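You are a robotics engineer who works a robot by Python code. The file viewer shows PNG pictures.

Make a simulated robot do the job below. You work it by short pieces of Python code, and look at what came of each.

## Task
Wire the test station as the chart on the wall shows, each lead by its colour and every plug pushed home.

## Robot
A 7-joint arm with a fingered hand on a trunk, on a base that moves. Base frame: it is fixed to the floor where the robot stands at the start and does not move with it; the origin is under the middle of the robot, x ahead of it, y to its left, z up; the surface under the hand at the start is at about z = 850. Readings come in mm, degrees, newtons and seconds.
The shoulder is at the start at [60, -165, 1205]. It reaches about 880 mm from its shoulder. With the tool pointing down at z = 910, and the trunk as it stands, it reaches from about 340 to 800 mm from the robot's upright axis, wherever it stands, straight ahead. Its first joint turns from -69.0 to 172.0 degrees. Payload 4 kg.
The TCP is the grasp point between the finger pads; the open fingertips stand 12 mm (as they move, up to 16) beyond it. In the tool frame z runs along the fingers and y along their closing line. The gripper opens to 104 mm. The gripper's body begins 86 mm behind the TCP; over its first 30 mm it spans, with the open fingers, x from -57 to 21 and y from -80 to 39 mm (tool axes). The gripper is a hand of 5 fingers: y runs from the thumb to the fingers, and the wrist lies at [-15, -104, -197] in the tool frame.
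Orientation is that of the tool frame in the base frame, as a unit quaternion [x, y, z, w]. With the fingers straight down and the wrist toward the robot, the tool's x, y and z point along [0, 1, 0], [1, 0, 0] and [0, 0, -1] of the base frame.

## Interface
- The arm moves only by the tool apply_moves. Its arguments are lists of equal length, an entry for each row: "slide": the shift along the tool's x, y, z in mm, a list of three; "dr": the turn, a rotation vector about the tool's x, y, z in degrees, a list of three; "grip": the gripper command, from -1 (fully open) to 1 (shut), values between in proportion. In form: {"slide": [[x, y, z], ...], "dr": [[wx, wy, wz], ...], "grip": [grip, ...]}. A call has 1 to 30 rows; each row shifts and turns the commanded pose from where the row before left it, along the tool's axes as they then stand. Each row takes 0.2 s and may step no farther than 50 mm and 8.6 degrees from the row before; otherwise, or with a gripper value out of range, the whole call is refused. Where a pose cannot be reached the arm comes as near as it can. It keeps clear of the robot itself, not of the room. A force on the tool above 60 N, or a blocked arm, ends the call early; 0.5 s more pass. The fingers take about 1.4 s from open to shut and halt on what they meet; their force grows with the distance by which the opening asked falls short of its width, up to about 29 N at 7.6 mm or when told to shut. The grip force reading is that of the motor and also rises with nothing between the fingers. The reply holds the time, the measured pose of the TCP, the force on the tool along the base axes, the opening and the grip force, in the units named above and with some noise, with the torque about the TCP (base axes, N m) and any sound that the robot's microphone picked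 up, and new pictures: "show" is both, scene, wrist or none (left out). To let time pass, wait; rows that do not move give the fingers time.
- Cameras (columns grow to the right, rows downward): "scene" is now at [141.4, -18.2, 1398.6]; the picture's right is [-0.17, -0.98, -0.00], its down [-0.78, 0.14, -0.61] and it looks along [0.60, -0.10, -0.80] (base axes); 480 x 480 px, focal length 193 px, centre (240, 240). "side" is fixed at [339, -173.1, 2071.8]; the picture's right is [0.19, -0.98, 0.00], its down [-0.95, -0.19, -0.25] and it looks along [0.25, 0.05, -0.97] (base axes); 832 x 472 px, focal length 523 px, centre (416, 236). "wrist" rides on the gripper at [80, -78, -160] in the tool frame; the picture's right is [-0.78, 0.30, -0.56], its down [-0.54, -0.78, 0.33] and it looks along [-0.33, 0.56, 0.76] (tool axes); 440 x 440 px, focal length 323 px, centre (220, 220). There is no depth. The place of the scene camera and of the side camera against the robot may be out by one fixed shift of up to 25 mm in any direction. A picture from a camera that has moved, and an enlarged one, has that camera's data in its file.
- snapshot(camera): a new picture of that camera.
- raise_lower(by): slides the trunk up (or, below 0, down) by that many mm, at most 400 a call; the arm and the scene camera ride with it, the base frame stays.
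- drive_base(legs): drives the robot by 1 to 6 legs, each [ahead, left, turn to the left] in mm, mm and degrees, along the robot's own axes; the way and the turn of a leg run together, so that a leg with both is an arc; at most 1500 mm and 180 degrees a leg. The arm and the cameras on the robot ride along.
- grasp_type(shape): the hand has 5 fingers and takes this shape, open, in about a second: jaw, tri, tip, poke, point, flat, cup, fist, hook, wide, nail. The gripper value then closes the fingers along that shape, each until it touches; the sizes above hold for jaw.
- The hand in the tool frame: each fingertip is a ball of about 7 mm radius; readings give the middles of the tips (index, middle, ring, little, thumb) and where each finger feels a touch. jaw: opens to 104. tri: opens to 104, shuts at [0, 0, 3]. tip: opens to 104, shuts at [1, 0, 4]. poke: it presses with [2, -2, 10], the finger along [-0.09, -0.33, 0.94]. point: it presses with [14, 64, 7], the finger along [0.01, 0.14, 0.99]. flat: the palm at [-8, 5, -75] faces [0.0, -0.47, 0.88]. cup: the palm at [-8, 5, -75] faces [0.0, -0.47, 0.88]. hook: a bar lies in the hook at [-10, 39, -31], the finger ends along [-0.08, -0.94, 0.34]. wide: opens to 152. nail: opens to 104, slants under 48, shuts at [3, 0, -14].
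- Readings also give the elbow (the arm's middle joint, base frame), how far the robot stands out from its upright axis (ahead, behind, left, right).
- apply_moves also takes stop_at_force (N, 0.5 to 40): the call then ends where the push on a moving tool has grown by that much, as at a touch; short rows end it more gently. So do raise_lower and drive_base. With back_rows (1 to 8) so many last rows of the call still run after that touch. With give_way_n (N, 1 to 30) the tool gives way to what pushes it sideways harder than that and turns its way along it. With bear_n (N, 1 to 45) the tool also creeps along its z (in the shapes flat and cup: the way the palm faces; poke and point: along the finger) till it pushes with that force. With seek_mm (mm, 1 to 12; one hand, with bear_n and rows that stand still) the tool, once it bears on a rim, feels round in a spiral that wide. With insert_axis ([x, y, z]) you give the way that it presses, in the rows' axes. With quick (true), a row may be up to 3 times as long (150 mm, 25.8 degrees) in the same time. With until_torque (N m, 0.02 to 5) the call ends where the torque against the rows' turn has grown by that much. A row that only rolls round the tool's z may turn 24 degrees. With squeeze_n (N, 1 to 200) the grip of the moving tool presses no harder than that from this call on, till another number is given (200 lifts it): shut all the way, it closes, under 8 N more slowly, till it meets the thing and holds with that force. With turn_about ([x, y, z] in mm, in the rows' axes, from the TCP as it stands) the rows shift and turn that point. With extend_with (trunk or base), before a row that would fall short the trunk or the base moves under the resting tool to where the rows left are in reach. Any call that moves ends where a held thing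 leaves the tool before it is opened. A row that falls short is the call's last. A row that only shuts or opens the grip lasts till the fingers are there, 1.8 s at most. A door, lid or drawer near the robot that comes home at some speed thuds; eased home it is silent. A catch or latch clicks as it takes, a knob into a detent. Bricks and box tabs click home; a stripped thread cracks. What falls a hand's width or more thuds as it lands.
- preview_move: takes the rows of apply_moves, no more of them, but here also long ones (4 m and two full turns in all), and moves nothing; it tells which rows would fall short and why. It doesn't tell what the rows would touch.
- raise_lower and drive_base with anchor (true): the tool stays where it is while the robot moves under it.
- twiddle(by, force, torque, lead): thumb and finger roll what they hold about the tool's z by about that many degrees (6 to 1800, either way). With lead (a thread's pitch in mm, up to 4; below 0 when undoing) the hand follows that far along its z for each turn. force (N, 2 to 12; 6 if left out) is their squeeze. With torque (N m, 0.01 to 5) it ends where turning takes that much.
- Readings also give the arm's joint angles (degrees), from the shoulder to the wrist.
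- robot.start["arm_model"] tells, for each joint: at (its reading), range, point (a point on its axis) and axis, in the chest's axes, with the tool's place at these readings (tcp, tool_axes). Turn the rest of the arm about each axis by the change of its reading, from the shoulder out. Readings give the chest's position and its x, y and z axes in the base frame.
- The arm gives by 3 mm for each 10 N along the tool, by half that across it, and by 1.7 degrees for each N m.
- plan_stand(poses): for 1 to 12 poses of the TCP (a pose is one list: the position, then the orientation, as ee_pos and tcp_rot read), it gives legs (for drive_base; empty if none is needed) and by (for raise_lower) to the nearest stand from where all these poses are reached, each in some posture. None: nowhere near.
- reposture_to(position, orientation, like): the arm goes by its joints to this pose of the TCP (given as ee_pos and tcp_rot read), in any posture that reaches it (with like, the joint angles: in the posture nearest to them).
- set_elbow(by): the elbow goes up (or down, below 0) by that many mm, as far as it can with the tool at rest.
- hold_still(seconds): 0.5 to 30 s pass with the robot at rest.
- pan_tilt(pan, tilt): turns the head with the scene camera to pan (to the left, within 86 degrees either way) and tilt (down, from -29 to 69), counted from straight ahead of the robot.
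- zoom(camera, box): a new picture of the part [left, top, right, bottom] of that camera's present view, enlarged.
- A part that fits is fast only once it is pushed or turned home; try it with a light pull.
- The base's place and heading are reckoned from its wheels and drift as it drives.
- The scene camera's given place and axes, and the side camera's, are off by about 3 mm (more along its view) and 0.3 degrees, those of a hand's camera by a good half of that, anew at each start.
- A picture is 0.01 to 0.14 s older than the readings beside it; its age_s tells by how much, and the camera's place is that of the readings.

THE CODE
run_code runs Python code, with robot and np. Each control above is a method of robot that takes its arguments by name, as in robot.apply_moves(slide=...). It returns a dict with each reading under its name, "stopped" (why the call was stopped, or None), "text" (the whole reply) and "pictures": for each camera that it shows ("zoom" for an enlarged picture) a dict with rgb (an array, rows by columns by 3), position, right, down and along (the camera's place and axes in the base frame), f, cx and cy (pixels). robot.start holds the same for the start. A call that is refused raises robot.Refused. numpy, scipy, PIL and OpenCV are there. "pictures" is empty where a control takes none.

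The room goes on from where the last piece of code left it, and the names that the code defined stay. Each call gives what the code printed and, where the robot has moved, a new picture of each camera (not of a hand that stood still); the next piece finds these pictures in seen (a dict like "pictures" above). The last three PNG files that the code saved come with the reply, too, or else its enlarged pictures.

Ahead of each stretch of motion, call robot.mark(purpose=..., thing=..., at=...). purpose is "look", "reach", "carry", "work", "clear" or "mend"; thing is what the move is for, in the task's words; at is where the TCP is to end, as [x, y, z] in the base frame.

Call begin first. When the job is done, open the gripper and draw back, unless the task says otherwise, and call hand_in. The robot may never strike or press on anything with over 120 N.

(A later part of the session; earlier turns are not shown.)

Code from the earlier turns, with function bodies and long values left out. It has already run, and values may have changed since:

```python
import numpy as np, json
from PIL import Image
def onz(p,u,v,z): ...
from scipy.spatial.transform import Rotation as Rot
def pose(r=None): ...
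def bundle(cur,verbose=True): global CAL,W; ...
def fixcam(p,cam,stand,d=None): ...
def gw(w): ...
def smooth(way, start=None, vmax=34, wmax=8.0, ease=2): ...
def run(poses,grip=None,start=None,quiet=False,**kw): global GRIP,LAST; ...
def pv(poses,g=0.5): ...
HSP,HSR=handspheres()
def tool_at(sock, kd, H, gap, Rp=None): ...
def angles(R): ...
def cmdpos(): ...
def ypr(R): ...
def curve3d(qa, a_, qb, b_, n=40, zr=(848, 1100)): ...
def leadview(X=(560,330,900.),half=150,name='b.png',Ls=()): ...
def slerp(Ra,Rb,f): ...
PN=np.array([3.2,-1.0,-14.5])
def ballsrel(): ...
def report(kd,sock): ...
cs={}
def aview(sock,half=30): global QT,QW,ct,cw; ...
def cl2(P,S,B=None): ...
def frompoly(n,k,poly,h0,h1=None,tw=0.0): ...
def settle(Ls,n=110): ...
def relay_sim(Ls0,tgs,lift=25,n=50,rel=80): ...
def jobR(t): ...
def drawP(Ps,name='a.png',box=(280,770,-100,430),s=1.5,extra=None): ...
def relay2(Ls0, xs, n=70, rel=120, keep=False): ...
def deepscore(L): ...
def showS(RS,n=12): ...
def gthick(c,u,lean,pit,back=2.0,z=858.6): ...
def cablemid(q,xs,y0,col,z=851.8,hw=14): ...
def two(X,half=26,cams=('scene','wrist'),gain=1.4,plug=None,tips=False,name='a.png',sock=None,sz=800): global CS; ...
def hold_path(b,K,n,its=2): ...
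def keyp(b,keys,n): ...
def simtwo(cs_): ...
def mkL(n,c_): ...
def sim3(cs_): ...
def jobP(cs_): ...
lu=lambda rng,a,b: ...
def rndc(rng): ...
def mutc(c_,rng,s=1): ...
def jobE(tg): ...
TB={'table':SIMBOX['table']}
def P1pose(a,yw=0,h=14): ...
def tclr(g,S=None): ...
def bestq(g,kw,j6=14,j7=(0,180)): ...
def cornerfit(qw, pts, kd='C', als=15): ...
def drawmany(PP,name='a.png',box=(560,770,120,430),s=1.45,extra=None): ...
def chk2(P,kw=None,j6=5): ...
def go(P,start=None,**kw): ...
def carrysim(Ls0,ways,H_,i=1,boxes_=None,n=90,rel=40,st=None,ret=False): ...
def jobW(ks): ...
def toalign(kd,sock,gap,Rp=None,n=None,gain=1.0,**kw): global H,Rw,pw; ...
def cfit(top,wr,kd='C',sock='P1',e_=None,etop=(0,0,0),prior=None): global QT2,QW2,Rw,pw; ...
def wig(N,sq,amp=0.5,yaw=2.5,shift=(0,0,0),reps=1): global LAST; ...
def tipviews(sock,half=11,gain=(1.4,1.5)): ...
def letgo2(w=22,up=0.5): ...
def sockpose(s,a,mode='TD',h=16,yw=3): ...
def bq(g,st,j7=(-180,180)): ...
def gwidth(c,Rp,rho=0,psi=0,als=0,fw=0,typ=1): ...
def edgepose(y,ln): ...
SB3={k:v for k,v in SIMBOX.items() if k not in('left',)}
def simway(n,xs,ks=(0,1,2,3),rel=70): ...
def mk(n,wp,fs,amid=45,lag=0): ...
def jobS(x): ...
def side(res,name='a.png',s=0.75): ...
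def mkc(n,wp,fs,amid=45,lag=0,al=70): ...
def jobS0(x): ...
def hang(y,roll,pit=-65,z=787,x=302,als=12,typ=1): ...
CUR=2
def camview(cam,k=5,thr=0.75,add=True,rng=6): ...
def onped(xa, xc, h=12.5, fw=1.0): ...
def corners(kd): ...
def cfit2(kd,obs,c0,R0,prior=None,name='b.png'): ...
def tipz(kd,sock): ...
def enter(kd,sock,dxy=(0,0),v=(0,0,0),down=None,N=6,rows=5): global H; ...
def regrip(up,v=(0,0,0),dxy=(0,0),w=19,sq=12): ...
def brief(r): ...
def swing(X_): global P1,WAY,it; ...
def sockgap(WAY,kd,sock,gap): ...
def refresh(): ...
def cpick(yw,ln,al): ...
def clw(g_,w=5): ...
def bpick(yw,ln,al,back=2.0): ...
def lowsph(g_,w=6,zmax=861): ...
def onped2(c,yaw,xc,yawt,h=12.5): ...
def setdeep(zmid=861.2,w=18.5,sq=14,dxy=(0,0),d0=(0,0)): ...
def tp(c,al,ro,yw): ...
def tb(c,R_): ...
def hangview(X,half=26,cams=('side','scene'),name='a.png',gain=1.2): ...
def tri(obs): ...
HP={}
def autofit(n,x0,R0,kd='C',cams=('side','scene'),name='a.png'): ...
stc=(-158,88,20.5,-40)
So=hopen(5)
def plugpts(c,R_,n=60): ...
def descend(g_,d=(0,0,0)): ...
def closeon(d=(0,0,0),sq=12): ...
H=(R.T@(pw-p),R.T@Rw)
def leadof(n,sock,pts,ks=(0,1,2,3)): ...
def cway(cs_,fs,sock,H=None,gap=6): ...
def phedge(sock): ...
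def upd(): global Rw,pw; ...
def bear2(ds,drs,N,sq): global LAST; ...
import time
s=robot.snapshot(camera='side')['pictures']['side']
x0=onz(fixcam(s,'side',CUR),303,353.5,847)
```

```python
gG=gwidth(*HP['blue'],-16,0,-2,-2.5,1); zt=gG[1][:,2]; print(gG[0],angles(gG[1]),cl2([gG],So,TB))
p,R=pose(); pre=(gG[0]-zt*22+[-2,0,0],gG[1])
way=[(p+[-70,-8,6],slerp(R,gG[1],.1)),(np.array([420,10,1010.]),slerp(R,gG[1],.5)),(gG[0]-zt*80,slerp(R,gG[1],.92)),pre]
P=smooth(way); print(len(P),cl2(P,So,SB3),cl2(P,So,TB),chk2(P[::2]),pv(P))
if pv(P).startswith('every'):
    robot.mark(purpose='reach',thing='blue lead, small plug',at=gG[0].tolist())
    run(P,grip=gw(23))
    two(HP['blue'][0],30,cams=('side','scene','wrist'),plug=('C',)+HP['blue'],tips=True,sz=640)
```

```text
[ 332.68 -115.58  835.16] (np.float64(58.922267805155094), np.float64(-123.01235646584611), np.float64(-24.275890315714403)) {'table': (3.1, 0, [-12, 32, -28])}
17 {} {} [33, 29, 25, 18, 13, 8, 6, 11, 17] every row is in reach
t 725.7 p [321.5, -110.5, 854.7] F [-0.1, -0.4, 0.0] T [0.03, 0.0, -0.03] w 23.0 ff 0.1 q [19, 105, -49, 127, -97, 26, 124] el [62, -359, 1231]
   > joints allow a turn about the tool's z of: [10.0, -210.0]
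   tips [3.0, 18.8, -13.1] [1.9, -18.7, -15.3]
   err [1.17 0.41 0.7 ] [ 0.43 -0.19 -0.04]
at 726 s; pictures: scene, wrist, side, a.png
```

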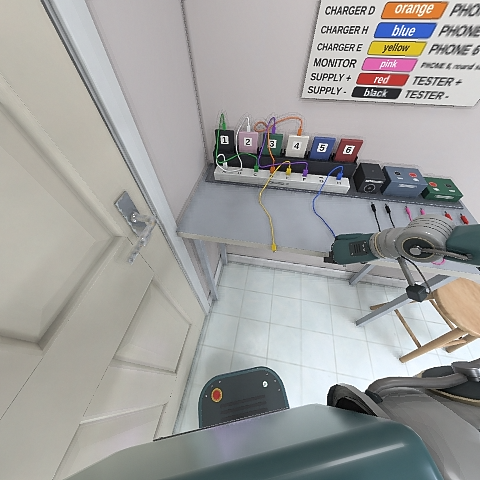

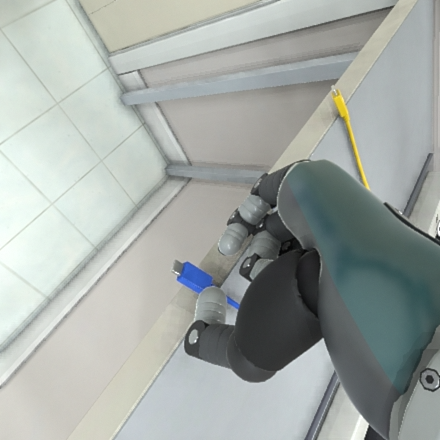

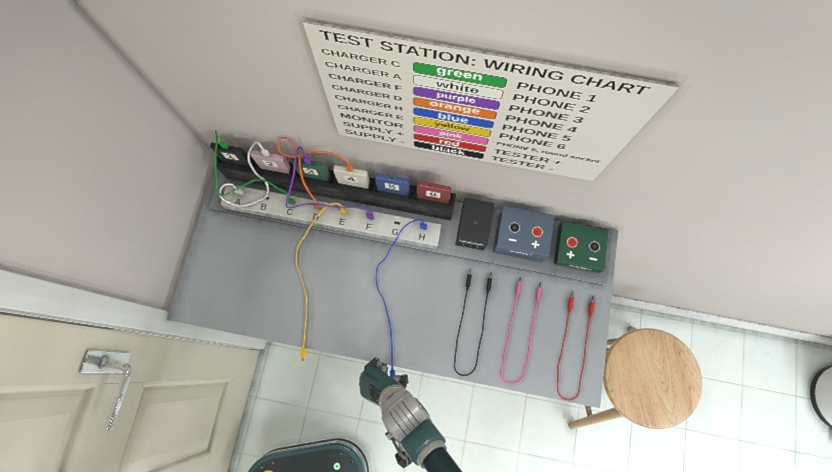

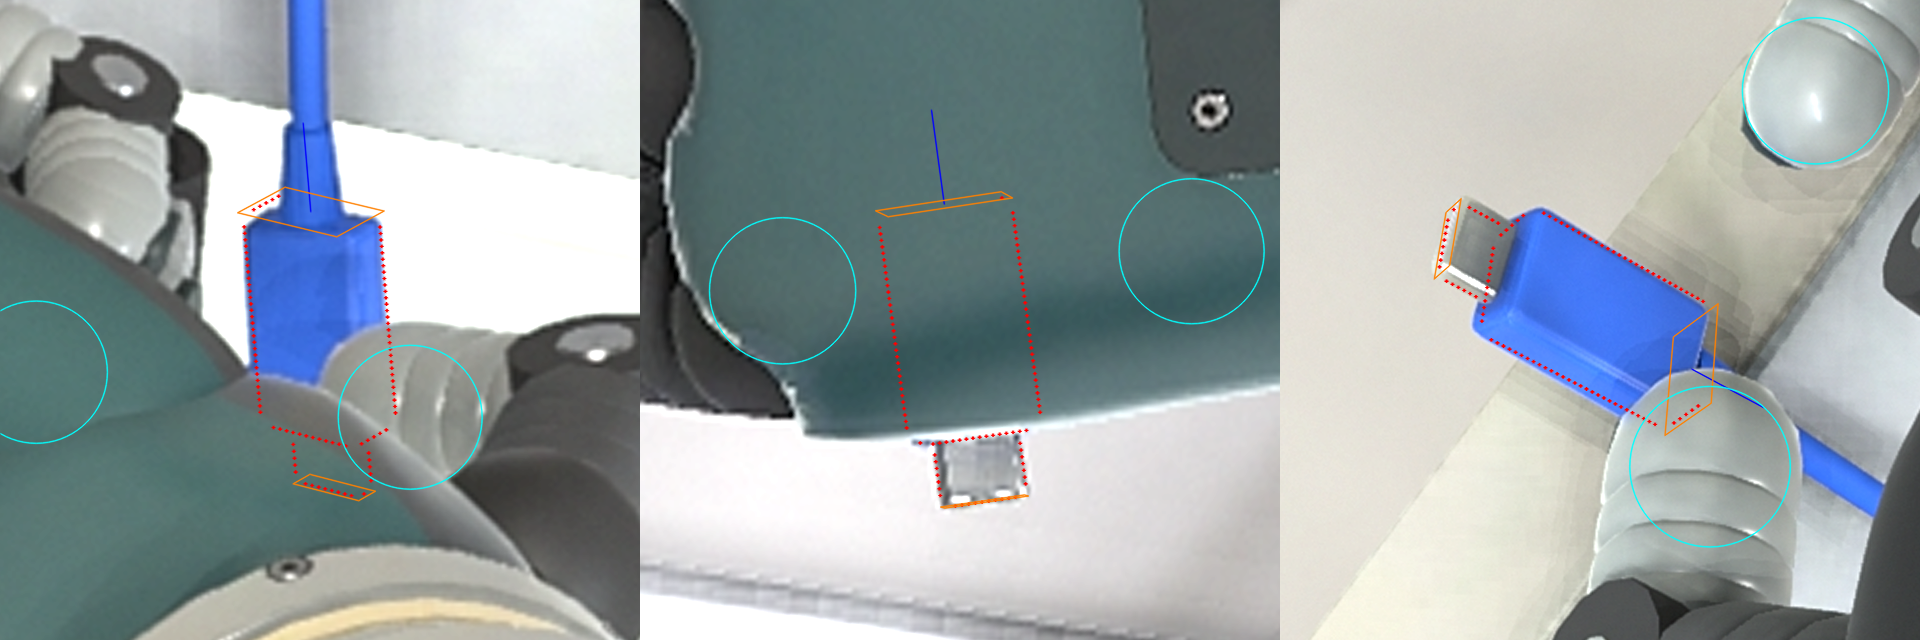

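```python
descend(gG)
two(HP['blue'][0],26,cams=('side','wrist'),plug=('C',)+HP['blue'],tips=True)
try: print(ballsrel(*HP['blue']))
except Exception as ex: print(ex)
```

```text
t 727.3 p [333.7, -115.2, 835.3] F [-0.5, -0.3, -1.2] T [0.0, 0.0, -0.01] w 23.0 ff 0.0 q [18, 102, -49, 124, -98, 27, 123] el [70, -360, 1214]
   > joints allow a turn about the tool's z of: [10.0, -210.0]
   tips [3.0, 18.8, -13.1] [1.9, -18.7, -15.3]
   err [0.62 0.05 1.18] [-0.3  -0.13  0.02]
ballsrel() takes 0 positional arguments but 2 were given
at 727 s; pictures: scene, wrist, side, a.png
```

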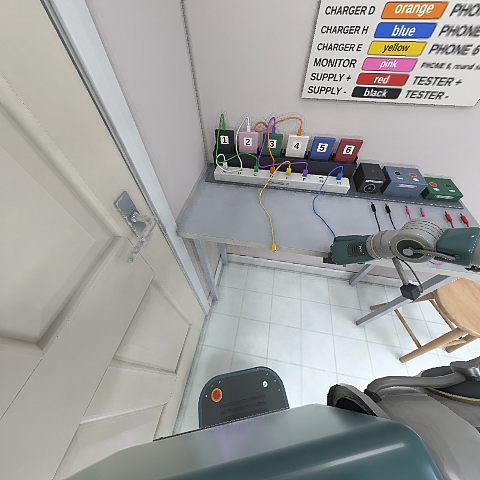

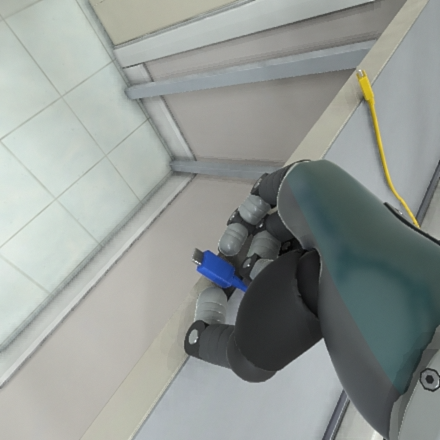

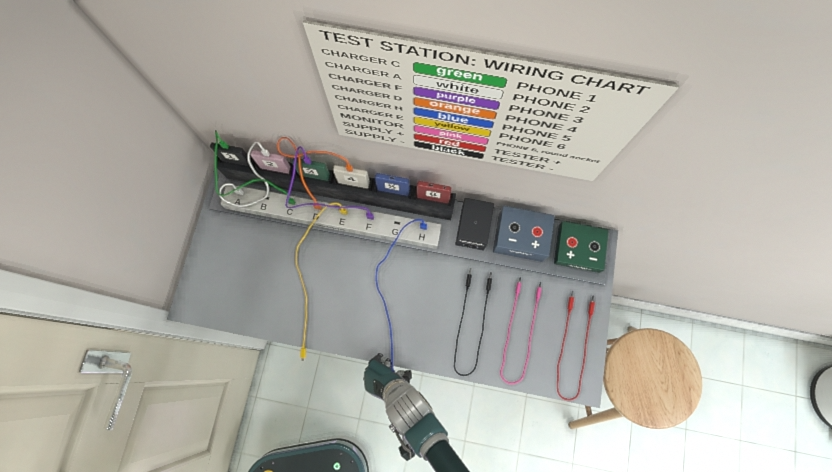

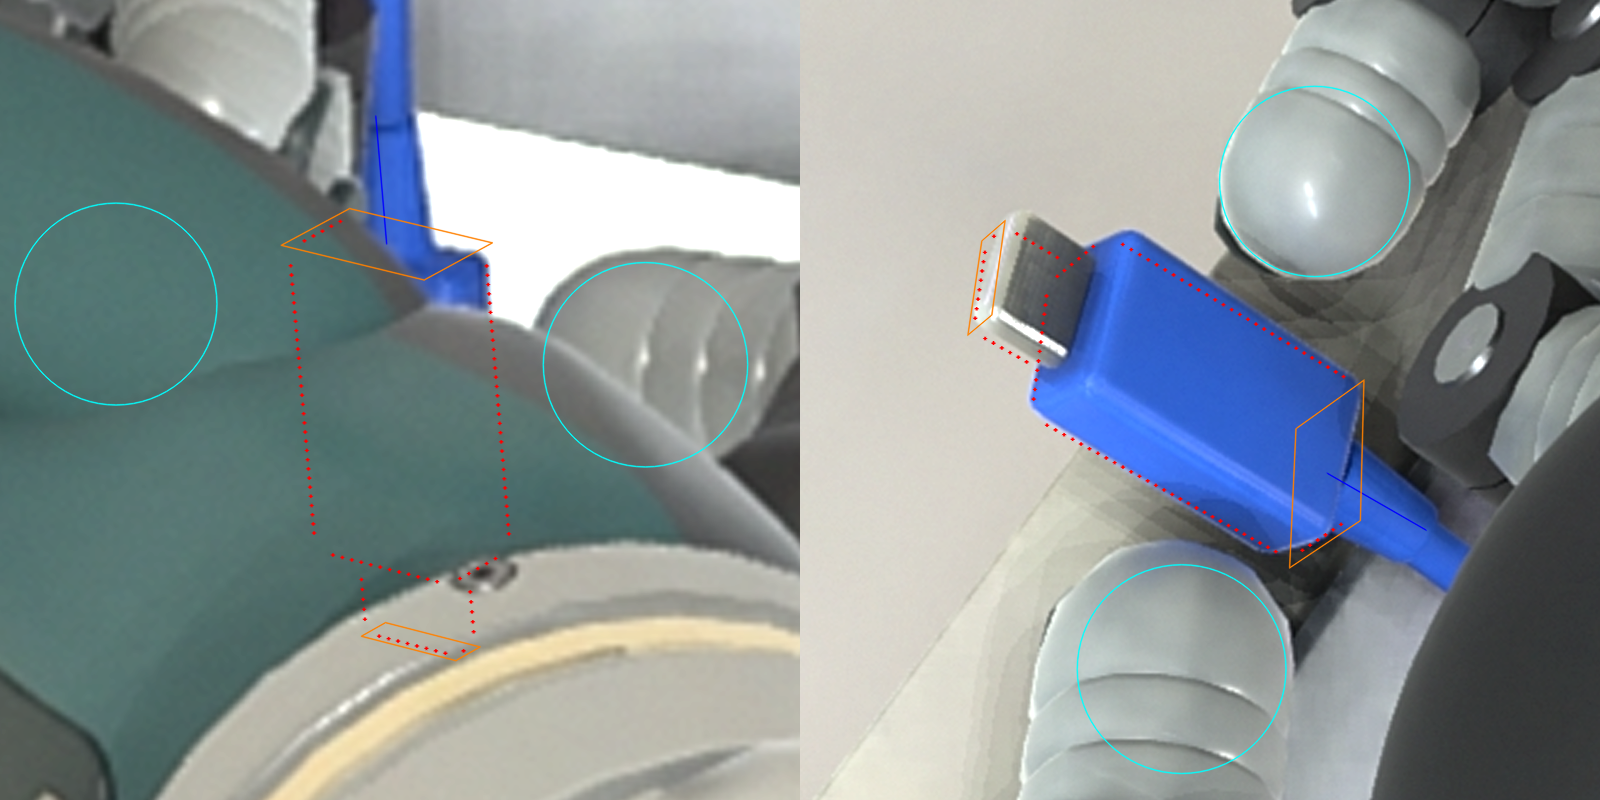

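```python
pw,Rw=cfit2('C',{'wrist':dict(flf=(331,236),frf=(298,382),frb=(236,401),rlf=(558,388),rrf=(528,529),rrb=(478,548)),'side':dict(rrb=(483,262))},*HP['blue'])
print(ballsrel(), Rw.T@(pose()[0]+pose()[1]@PN-pw))
```

```text
fit [-1.53 -0.18  1.15 10.24  9.51  3.14] res [ 0.3 -2.8  0.1 -0.2 -1.3  1.7  0.7 -2.4  2.5  0.  -3.4  0.3  1.3 -0.4]
c [ 319.37 -114.88  846.65] [-166.  -16.   26.] in tool [  7.58  -1.8  -16.53]
[[ -6.37 -20.4   -0.21]
 [ -4.7   17.07  -2.44]] [-4.69 -0.65 -1.27]
at 727 s; pictures: b.png
```

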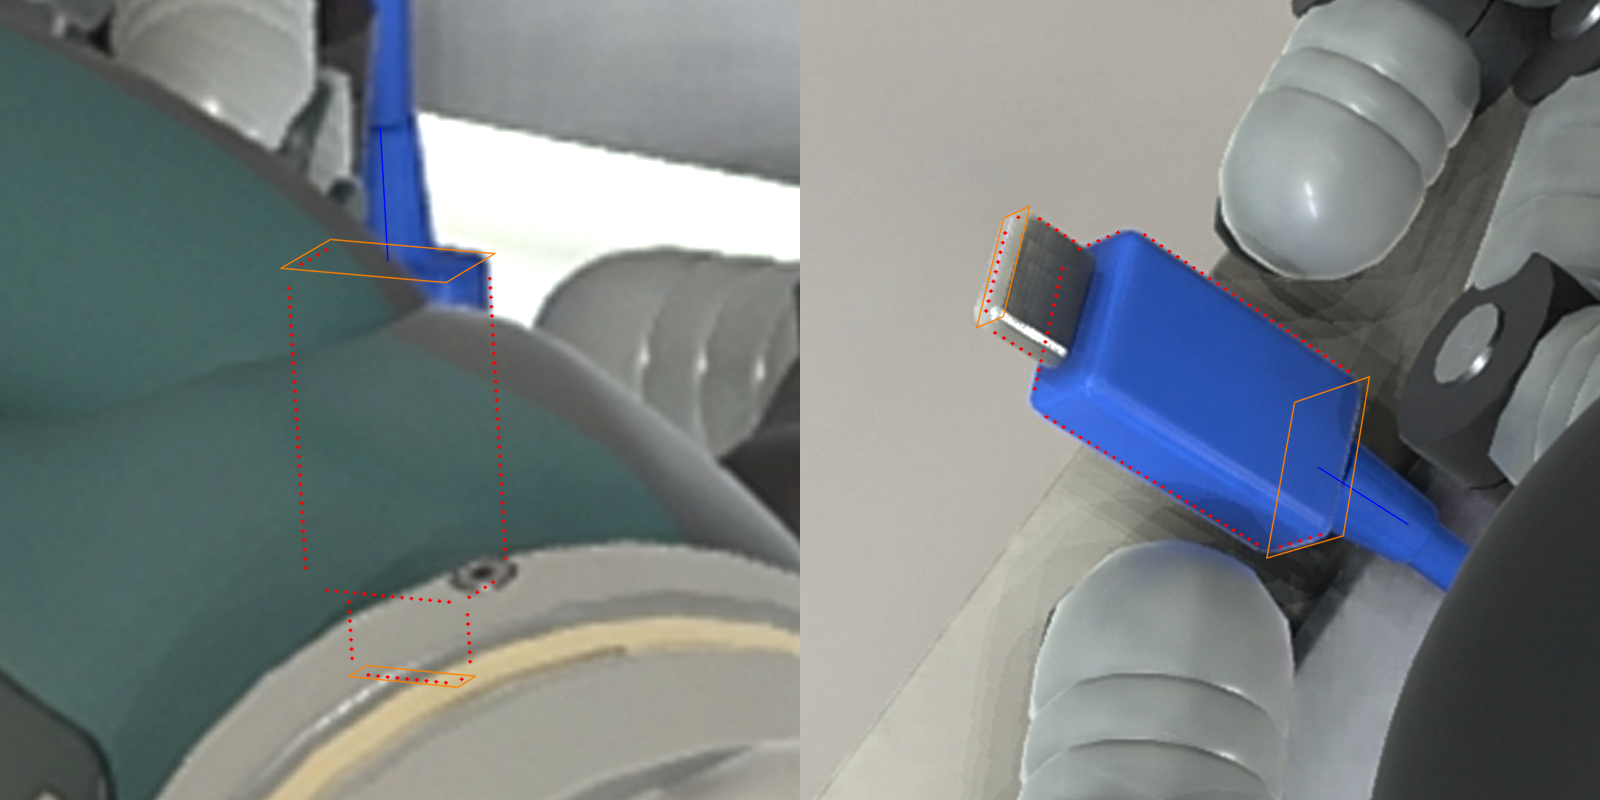

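```python
closeon(Rw@np.array([1.8,0.3,0.7]),sq=12)
two(pw,26,cams=('side','wrist'),plug=('C',pw,Rw),tips=True)
```

```text
t 729.3 p [331.6, -116.9, 834.9] F [0.3, 0.3, 0.0] T [0.01, 0.04, -0.01] w 8.3 ff 12.0 q [18, 102, -49, 124, -98, 26, 123] el [73, -362, 1215]
   > mean force: [0.16, 0.07, 0.02]
   > touch: [[4.3, 4.0, -15.6], -, -, -, [2.5, -7.3, -15.3]]
   > joints allow a turn about the tool's z of: [10.0, -210.0]
   tips [4.0, 10.2, -13.5] [2.8, -13.6, -16.3]
at 729 s; pictures: scene, wrist, side, a.png
```

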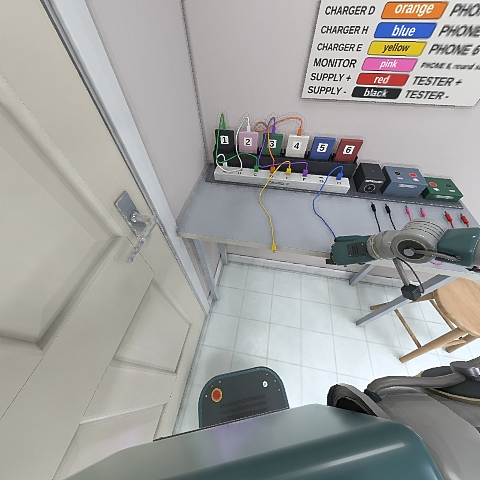

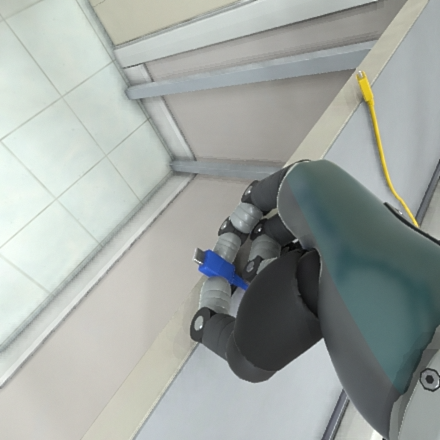

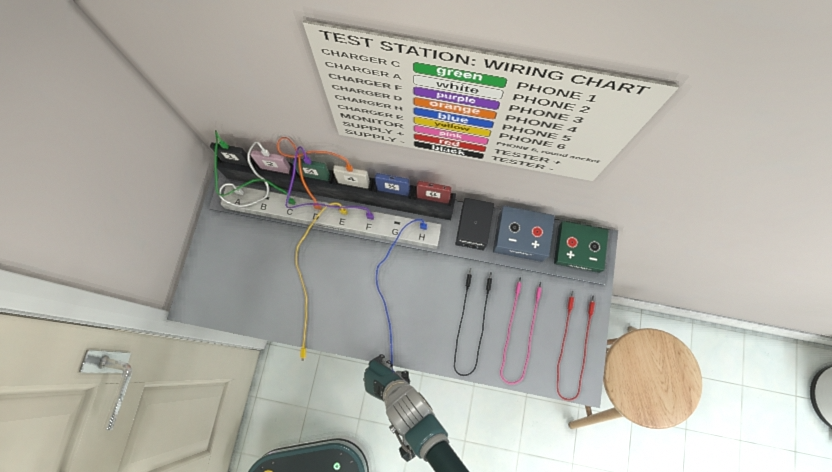

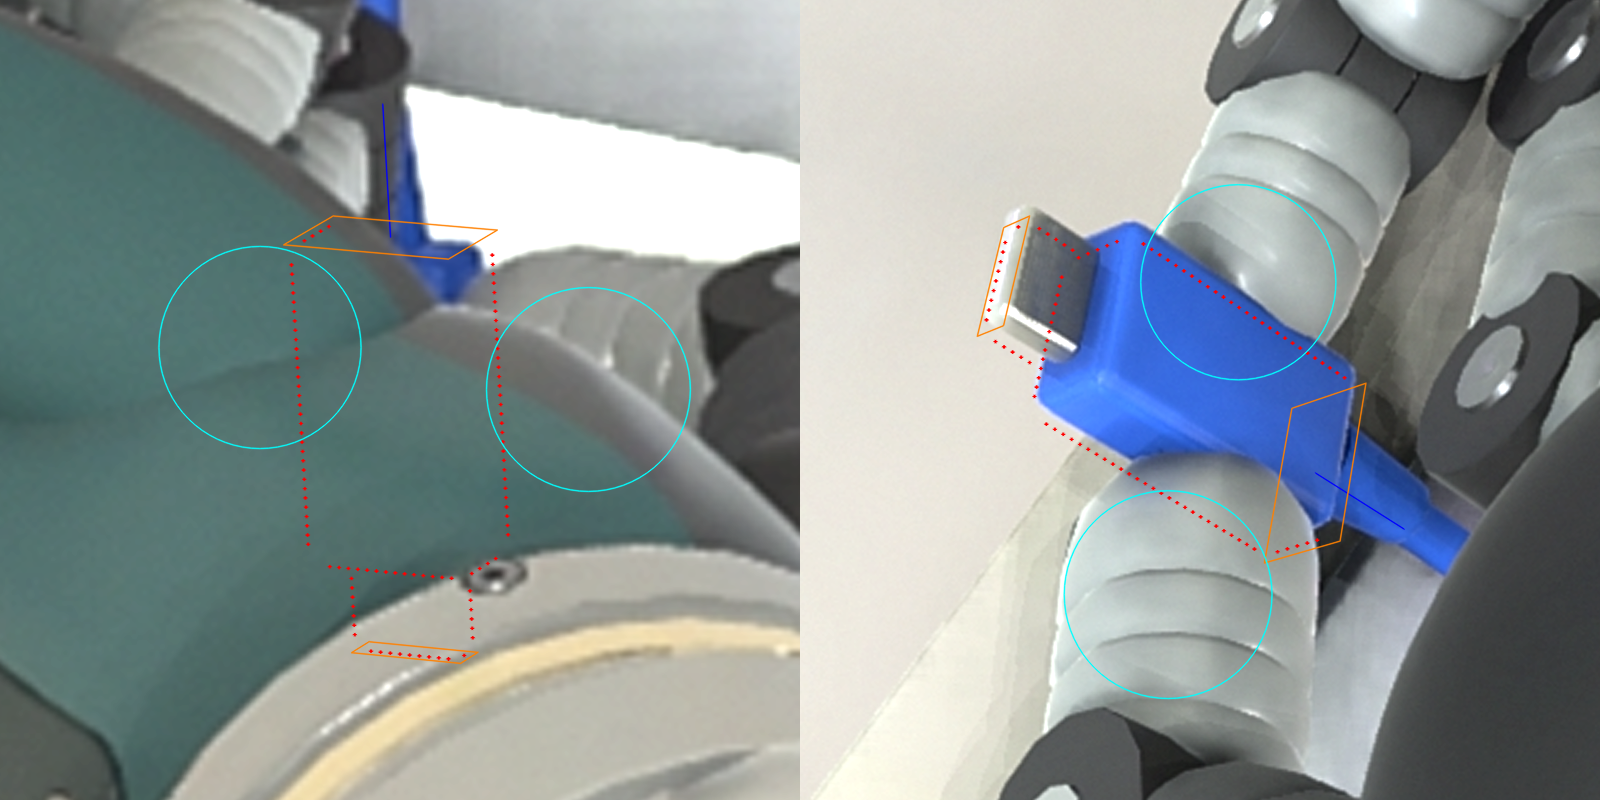

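```python
pw,Rw=cfit2('C',{'wrist':dict(flf=(335,228),frf=(305,378),frb=(242,394),rlf=(552,375),rrf=(528,515),tlf=(230,211),trf=(212,304),trb=(198,310)),'side':dict(rrb=(478,252))},pw,Rw,prior=[1.5,1.5,1.5,10,10,10])
p,R=pose(); H=(R.T@(pw-p),R.T@Rw); print(H[0],ypr(H[1]),ballsrel())
e_=tool_at(W['P5'],'C',H,6.5); print(e_[0],angles(e_[1]),W['P5'],W['P6'],W['J6'])
```

```text
fit [-0.99  0.61  0.04 -1.79  2.04 -1.15] res [-0.1 -2.9  0.3 -2.3 -2.   0.8 -0.2 -0.7  1.   1.4  1.9 -3.8  0.3  0.7 -3.6  2.1  0.6 -0.5 -0.7  0.4  0.  -0.2  0.2 -0.1]
c [ 318.39 -114.27  846.69] [-167.  -14.   27.] in tool [  5.92   0.17 -16.9 ]
[  5.92   0.17 -16.9 ] [  -4.  -11. -172.] [[ -3.22 -10.17  -1.43]
 [ -2.24  13.8   -2.07]]
[ 735.47  -35.17 1048.68] (np.float64(-11.398002017586066), np.float64(-86.0809857144458), np.float64(7.886951227865151)) [ 720.14  -36.71 1015.87] [ 720.23 -120.86 1015.87] [ 720.26 -150.91 1015.87]
at 729 s; pictures: b.png
```

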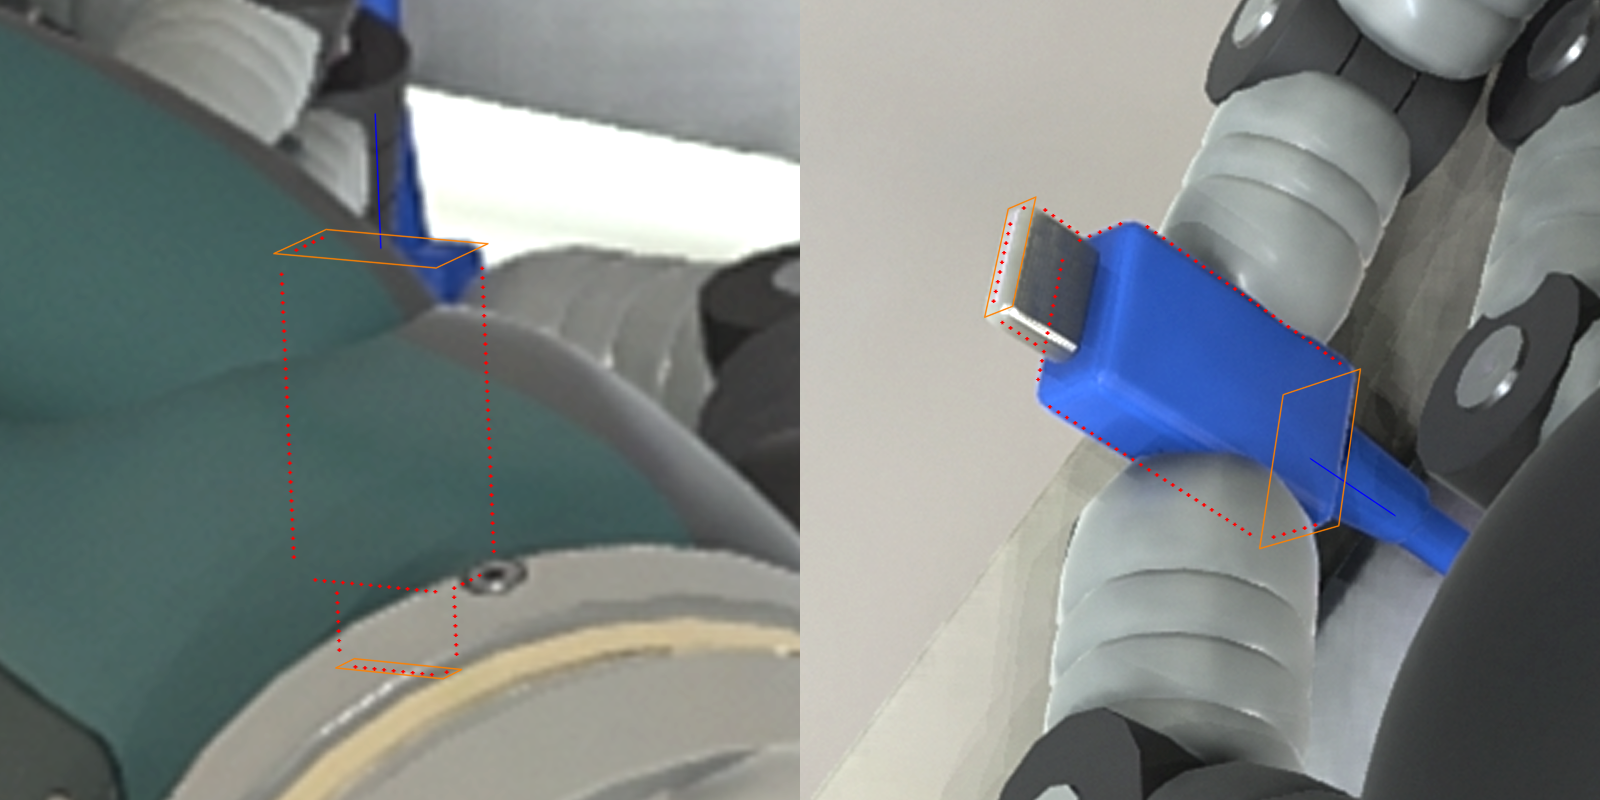

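```python
print(SB3)
leadview((540,-60,880),230)
```

```text
{'table': (array([ 338., -580.,  800.]), array([758. , 434. , 850.2])), 'wall': (array([  758., -2000.,     0.]), array([ 900.,  900., 2500.])), 'charger': (array([ 619.26, -160.29,  850.  ]), array([674.26, 359.64, 894.79])), 'rack': (array([ 697.36, -188.  ,  850.  ]), array([753., 381., 936.])), 'board': (array([ 614., -562.,  850.]), array([750. , 400. , 855.5])), 'ph1': (array([713.4 , 293.64, 900.  ]), array([ 725.4 ,  367.64, 1016.  ])), 'ph2': (array([713.4 , 201.44, 900.  ]), array([ 725.4 ,  275.44, 1016.  ])), 'ph3': (array([713.4 , 109.23, 900.  ]), array([ 725.4 ,  183.23, 1016.  ])), 'ph4': (array([713.4 ,  17.03, 900.  ]), array([ 725.4 ,   91.03, 1016.  ])), 'ph5': (array([713.4 , -75.18, 900.  ]), array([ 725.4 ,   -1.18, 1016.  ])), 'ph6': (array([ 713.4 , -159.39,  900.  ]), array([ 725.4 ,  -85.39, 1016.  ]))}
at 729 s; pictures: b.png
```

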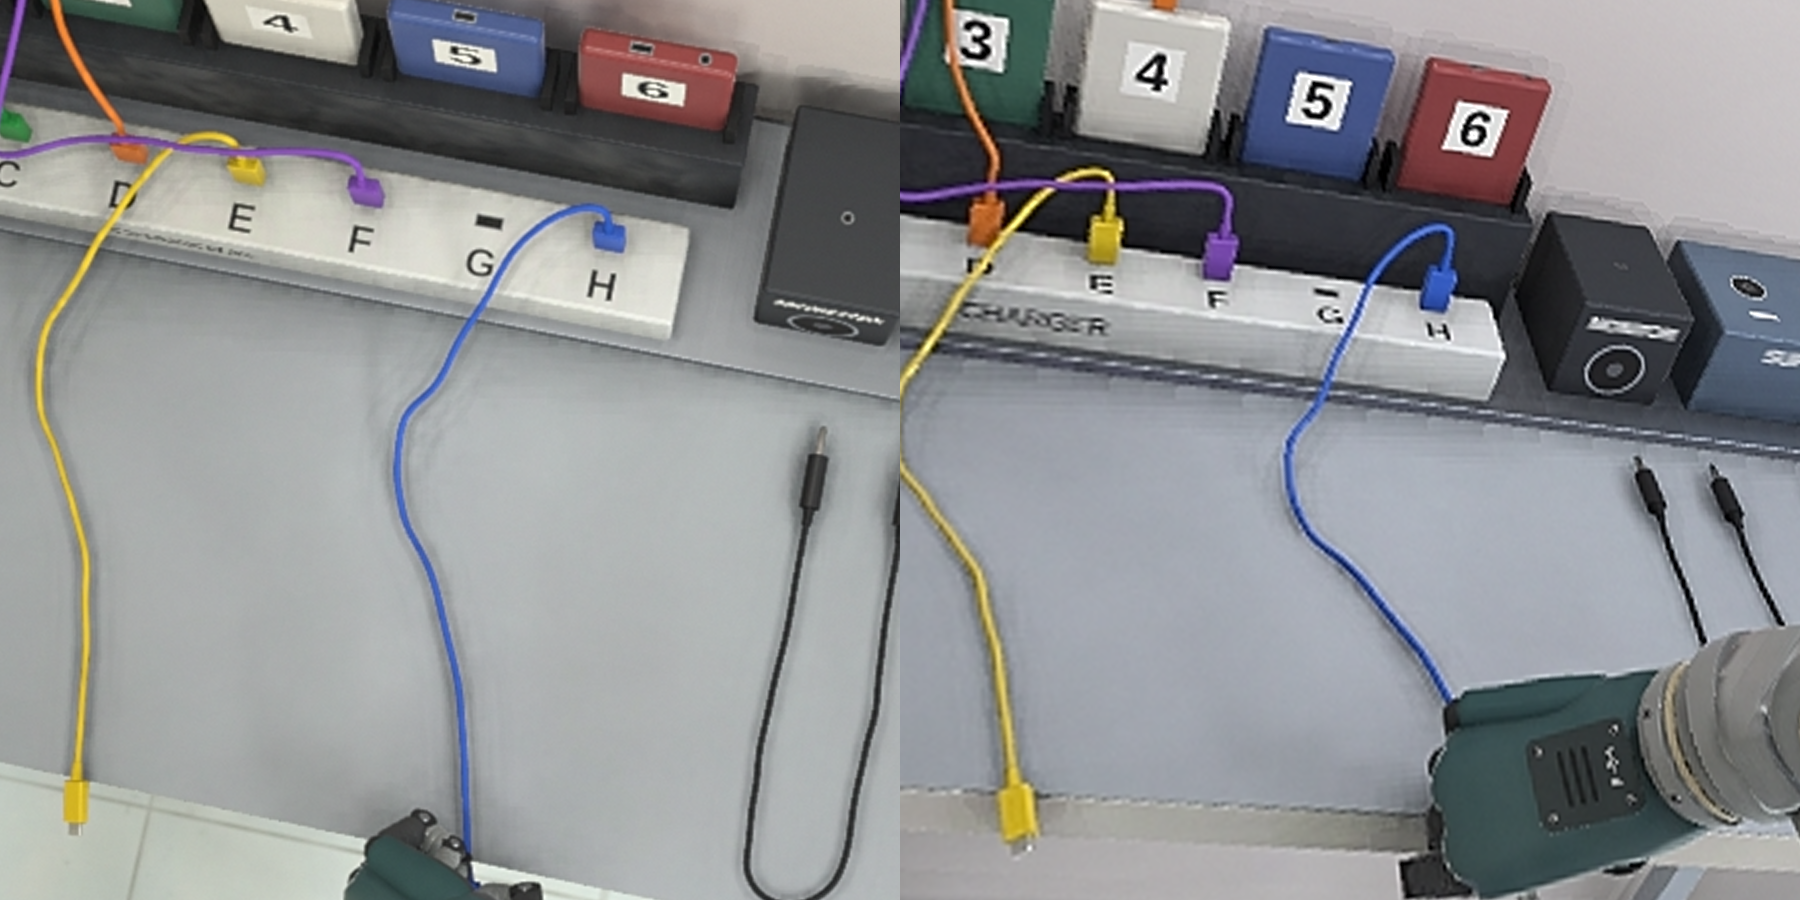

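```python
A_=[(608,218),(600,209),(575,209),(545,222),(515,250),(490,290),(465,335),(437,382),(410,410),(399,460),(403,515),(430,570),(452,660),(462,740)]
B_=[(548,255),(551,238),(540,228),(515,235),(485,265),(460,310),(437,355),(415,408),(392,438),(390,490),(408,533),(455,572),(500,625),(530,665),(550,700)]
X,C_=curve3d(cs['sideq'],A_,cs['sceneq'],B_,n=24); print(np.c_[X,C_].round())
X[:,2]=np.maximum(X[:,2],852)
H=(np.array([5.7,-0.8,-16.0]),H[1]); upd()
Lb=leadof('blue','H',X[1:])
ways=[cway([(322,-112,868),(405,-85,930),(560,-40,1010),(-42,dy,4),(-10,dy,2)],[0,.2,.8,1,1],'P5',gap=6.5) for dy in (0,15,30)]
t0=time.time(); tr,P0,P1,M,tch=carrysim(Lb,ways,H,boxes_=SB3); print(time.time()-t0,tch.round())
drawmany(P0,box=(540,770,-200,120))
```

```text
[[ 659. -118.  940.    0.]
 [ 660. -106.  947.    0.]
 [ 655.  -94.  941.    0.]
 [ 650.  -83.  928.    0.]
 [ 641.  -75.  919.    2.]
 [ 630.  -69.  911.    2.]
 [ 619.  -64.  899.    0.]
 [ 608.  -59.  889.    0.]
 [ 596.  -55.  883.    0.]
 [ 583.  -50.  878.    0.]
 [ 571.  -44.  877.    0.]
 [ 560.  -36.  871.    0.]
 [ 549.  -32.  862.    0.]
 [ 535.  -33.  856.    0.]
 [ 521.  -35.  854.    0.]
 [ 508.  -40.  852.    0.]
 [ 496.  -48.  852.    0.]
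 [ 485.  -57.  853.    0.]
 [ 473.  -66.  854.    0.]
 [ 461.  -72.  855.    0.]
 [ 447.  -78.  855.    0.]
 [ 434.  -82.  857.    0.]
 [ 420.  -87.  860.    0.]
 [ 407.  -91.  860.    0.]]
poly len 440.71784456225225
[[-167.0, -14.0, -46.0], [-167.0, -14.0, -46.0], [-167.0, -14.0, -46.0], [-167.0, -14.0, -46.0]] [[ 325. -112.  848.]
 [ 325. -112.  848.]
 [ 325. -112.  848.]
 [ 325. -112.  848.]]
1.1822383403778076 [[60.  0. 58.  0.]
 [64.  0. 59.  0.]
 [70. 12. 66.  0.]]
at 729 s; pictures: t.png, a.png
```

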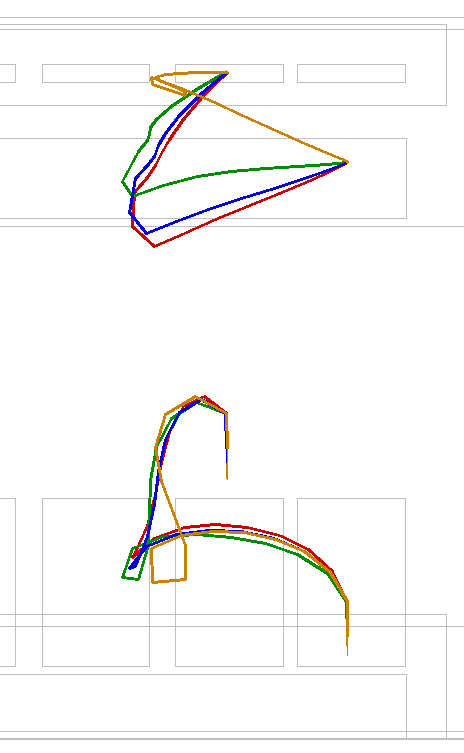

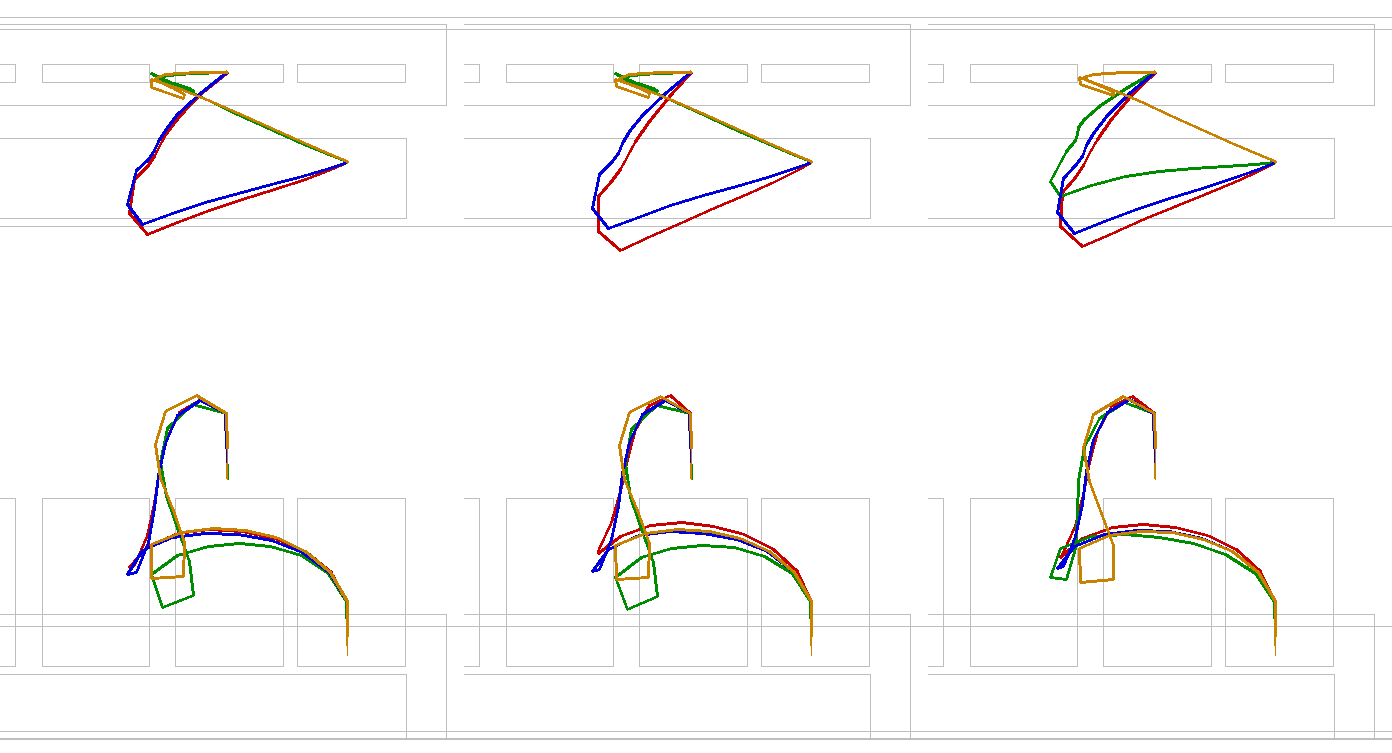

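```python
way=cway([(320,-113,868),(405,-85,930),(560,-40,1010),(-42,14,4)],[0,.2,.8,1],'P5',gap=6.5)[:-1]
P=smooth(way,vmax=28); print(len(P),cl2(P,HSP,SB3),cl2(P,HSP,TB),chk2(P[::2]))
robot.mark(purpose='carry',thing='blue lead, small plug to phone 5',at=e_[0].tolist())
r=go(P); upd()
leadview((680,-20,1000),120)
```

```text
19 {'table': (8.2, 0, [-12, 32, -28])} {'table': (8.8, 0, [-12, 32, -28])} [20, 19, 22, 25, 29, 35, 44, 56, 70, 61]
t 734.0 p [693.6, -19.2, 1049.4] F [-0.1, -0.2, -0.8] T [0.01, 0.01, 0.0] w 7.6 ff 11.8 q [65, 60, -75, 64, -143, -32, 131] el [216, -254, 1091]
   > touch: [[3.7, 5.5, -15.4], -, -, -, [2.8, -6.1, -14.7]]
   > joints allow a turn about the tool's z of: [110.0, -180.0]
   tips [4.0, 9.0, -14.0] [2.8, -13.6, -16.3]
   err [ 1.1   1.11 -2.96] [ 0.08  0.47 -0.01]
at 734 s; pictures: scene, wrist, side, b.png
```

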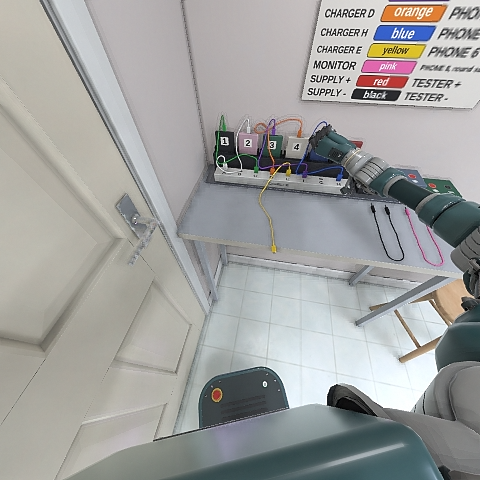

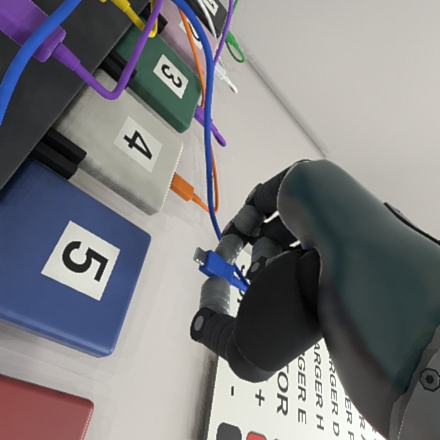

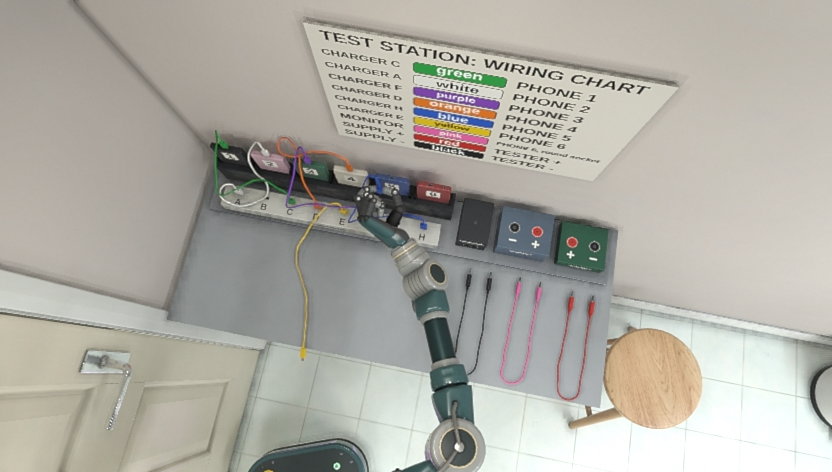

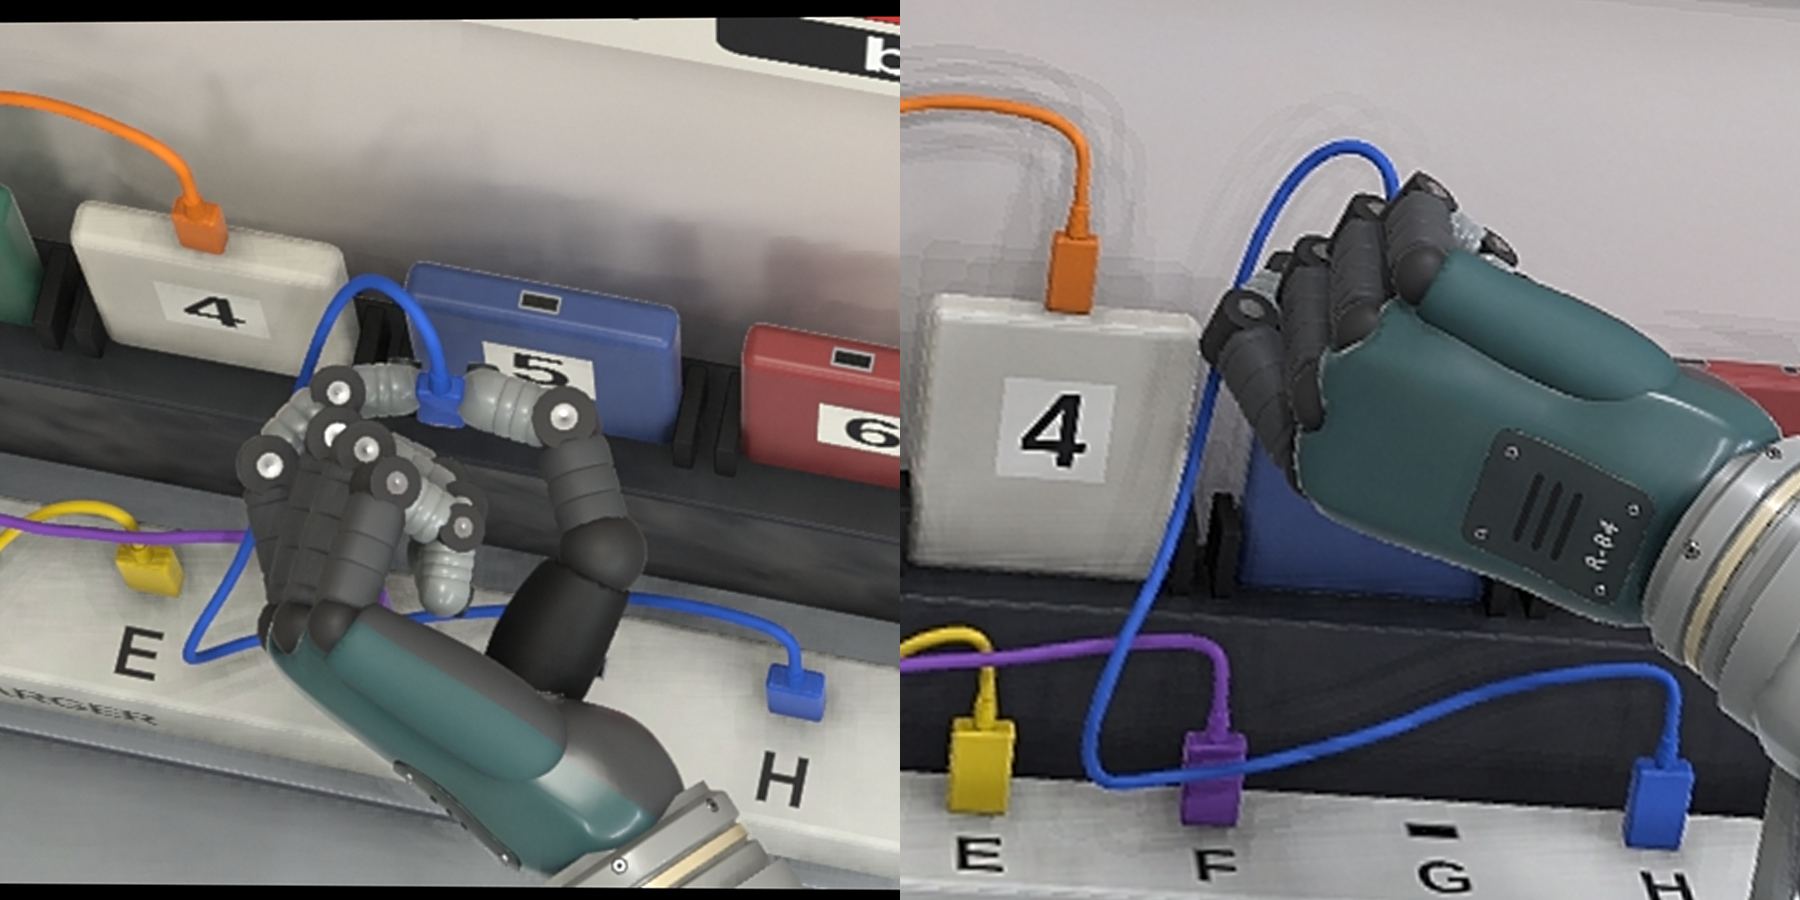

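```python
refresh(); p,R=pose(); pc=cmdpos(); print(p,pc)
e_=tool_at(W['P5'],'C',H,5.5); off=pc-p
P=smooth([(e_[0]+off+[-14,4,2.5],e_[1]),(e_[0]+off,e_[1])],start=(pc,R),vmax=14,ease=1)
run(P+[P[-1]],start=(pc,R),stop_at_force=3); upd(); report('C','P5'); aview('P5',24); e=np.zeros(3)
```

```text
pose moved [-0.6  1.   0.3]
[ 693.03  -18.21 1049.75] [ 692.88  -19.2  1050.21]
t 736.8 p [734.5, -35.7, 1047.1] F [-0.6, 0.5, -0.3] T [-0.01, 0.0, -0.01] w 6.4 ff 12.5 q [72, 53, -86, 46, -144, -42, 138] el [244, -211, 1101]
   > touch: [[3.7, 5.0, -12.9], -, -, -, [2.5, -7.2, -15.2]]
   > joints allow a turn about the tool's z of: [60.0, -80.0]
   tips [5.3, 9.2, -13.5] [2.4, -13.2, -16.2]
   err [ 0.16 -0.39 -0.73] [0.01 0.14 0.05]
tip-sock [-0.06 -1.4   5.28] tilt [0.01 0.14 0.05] in tool [  5.7  -0.8 -16. ]
at 737 s; pictures: scene, wrist, side, a.png
```

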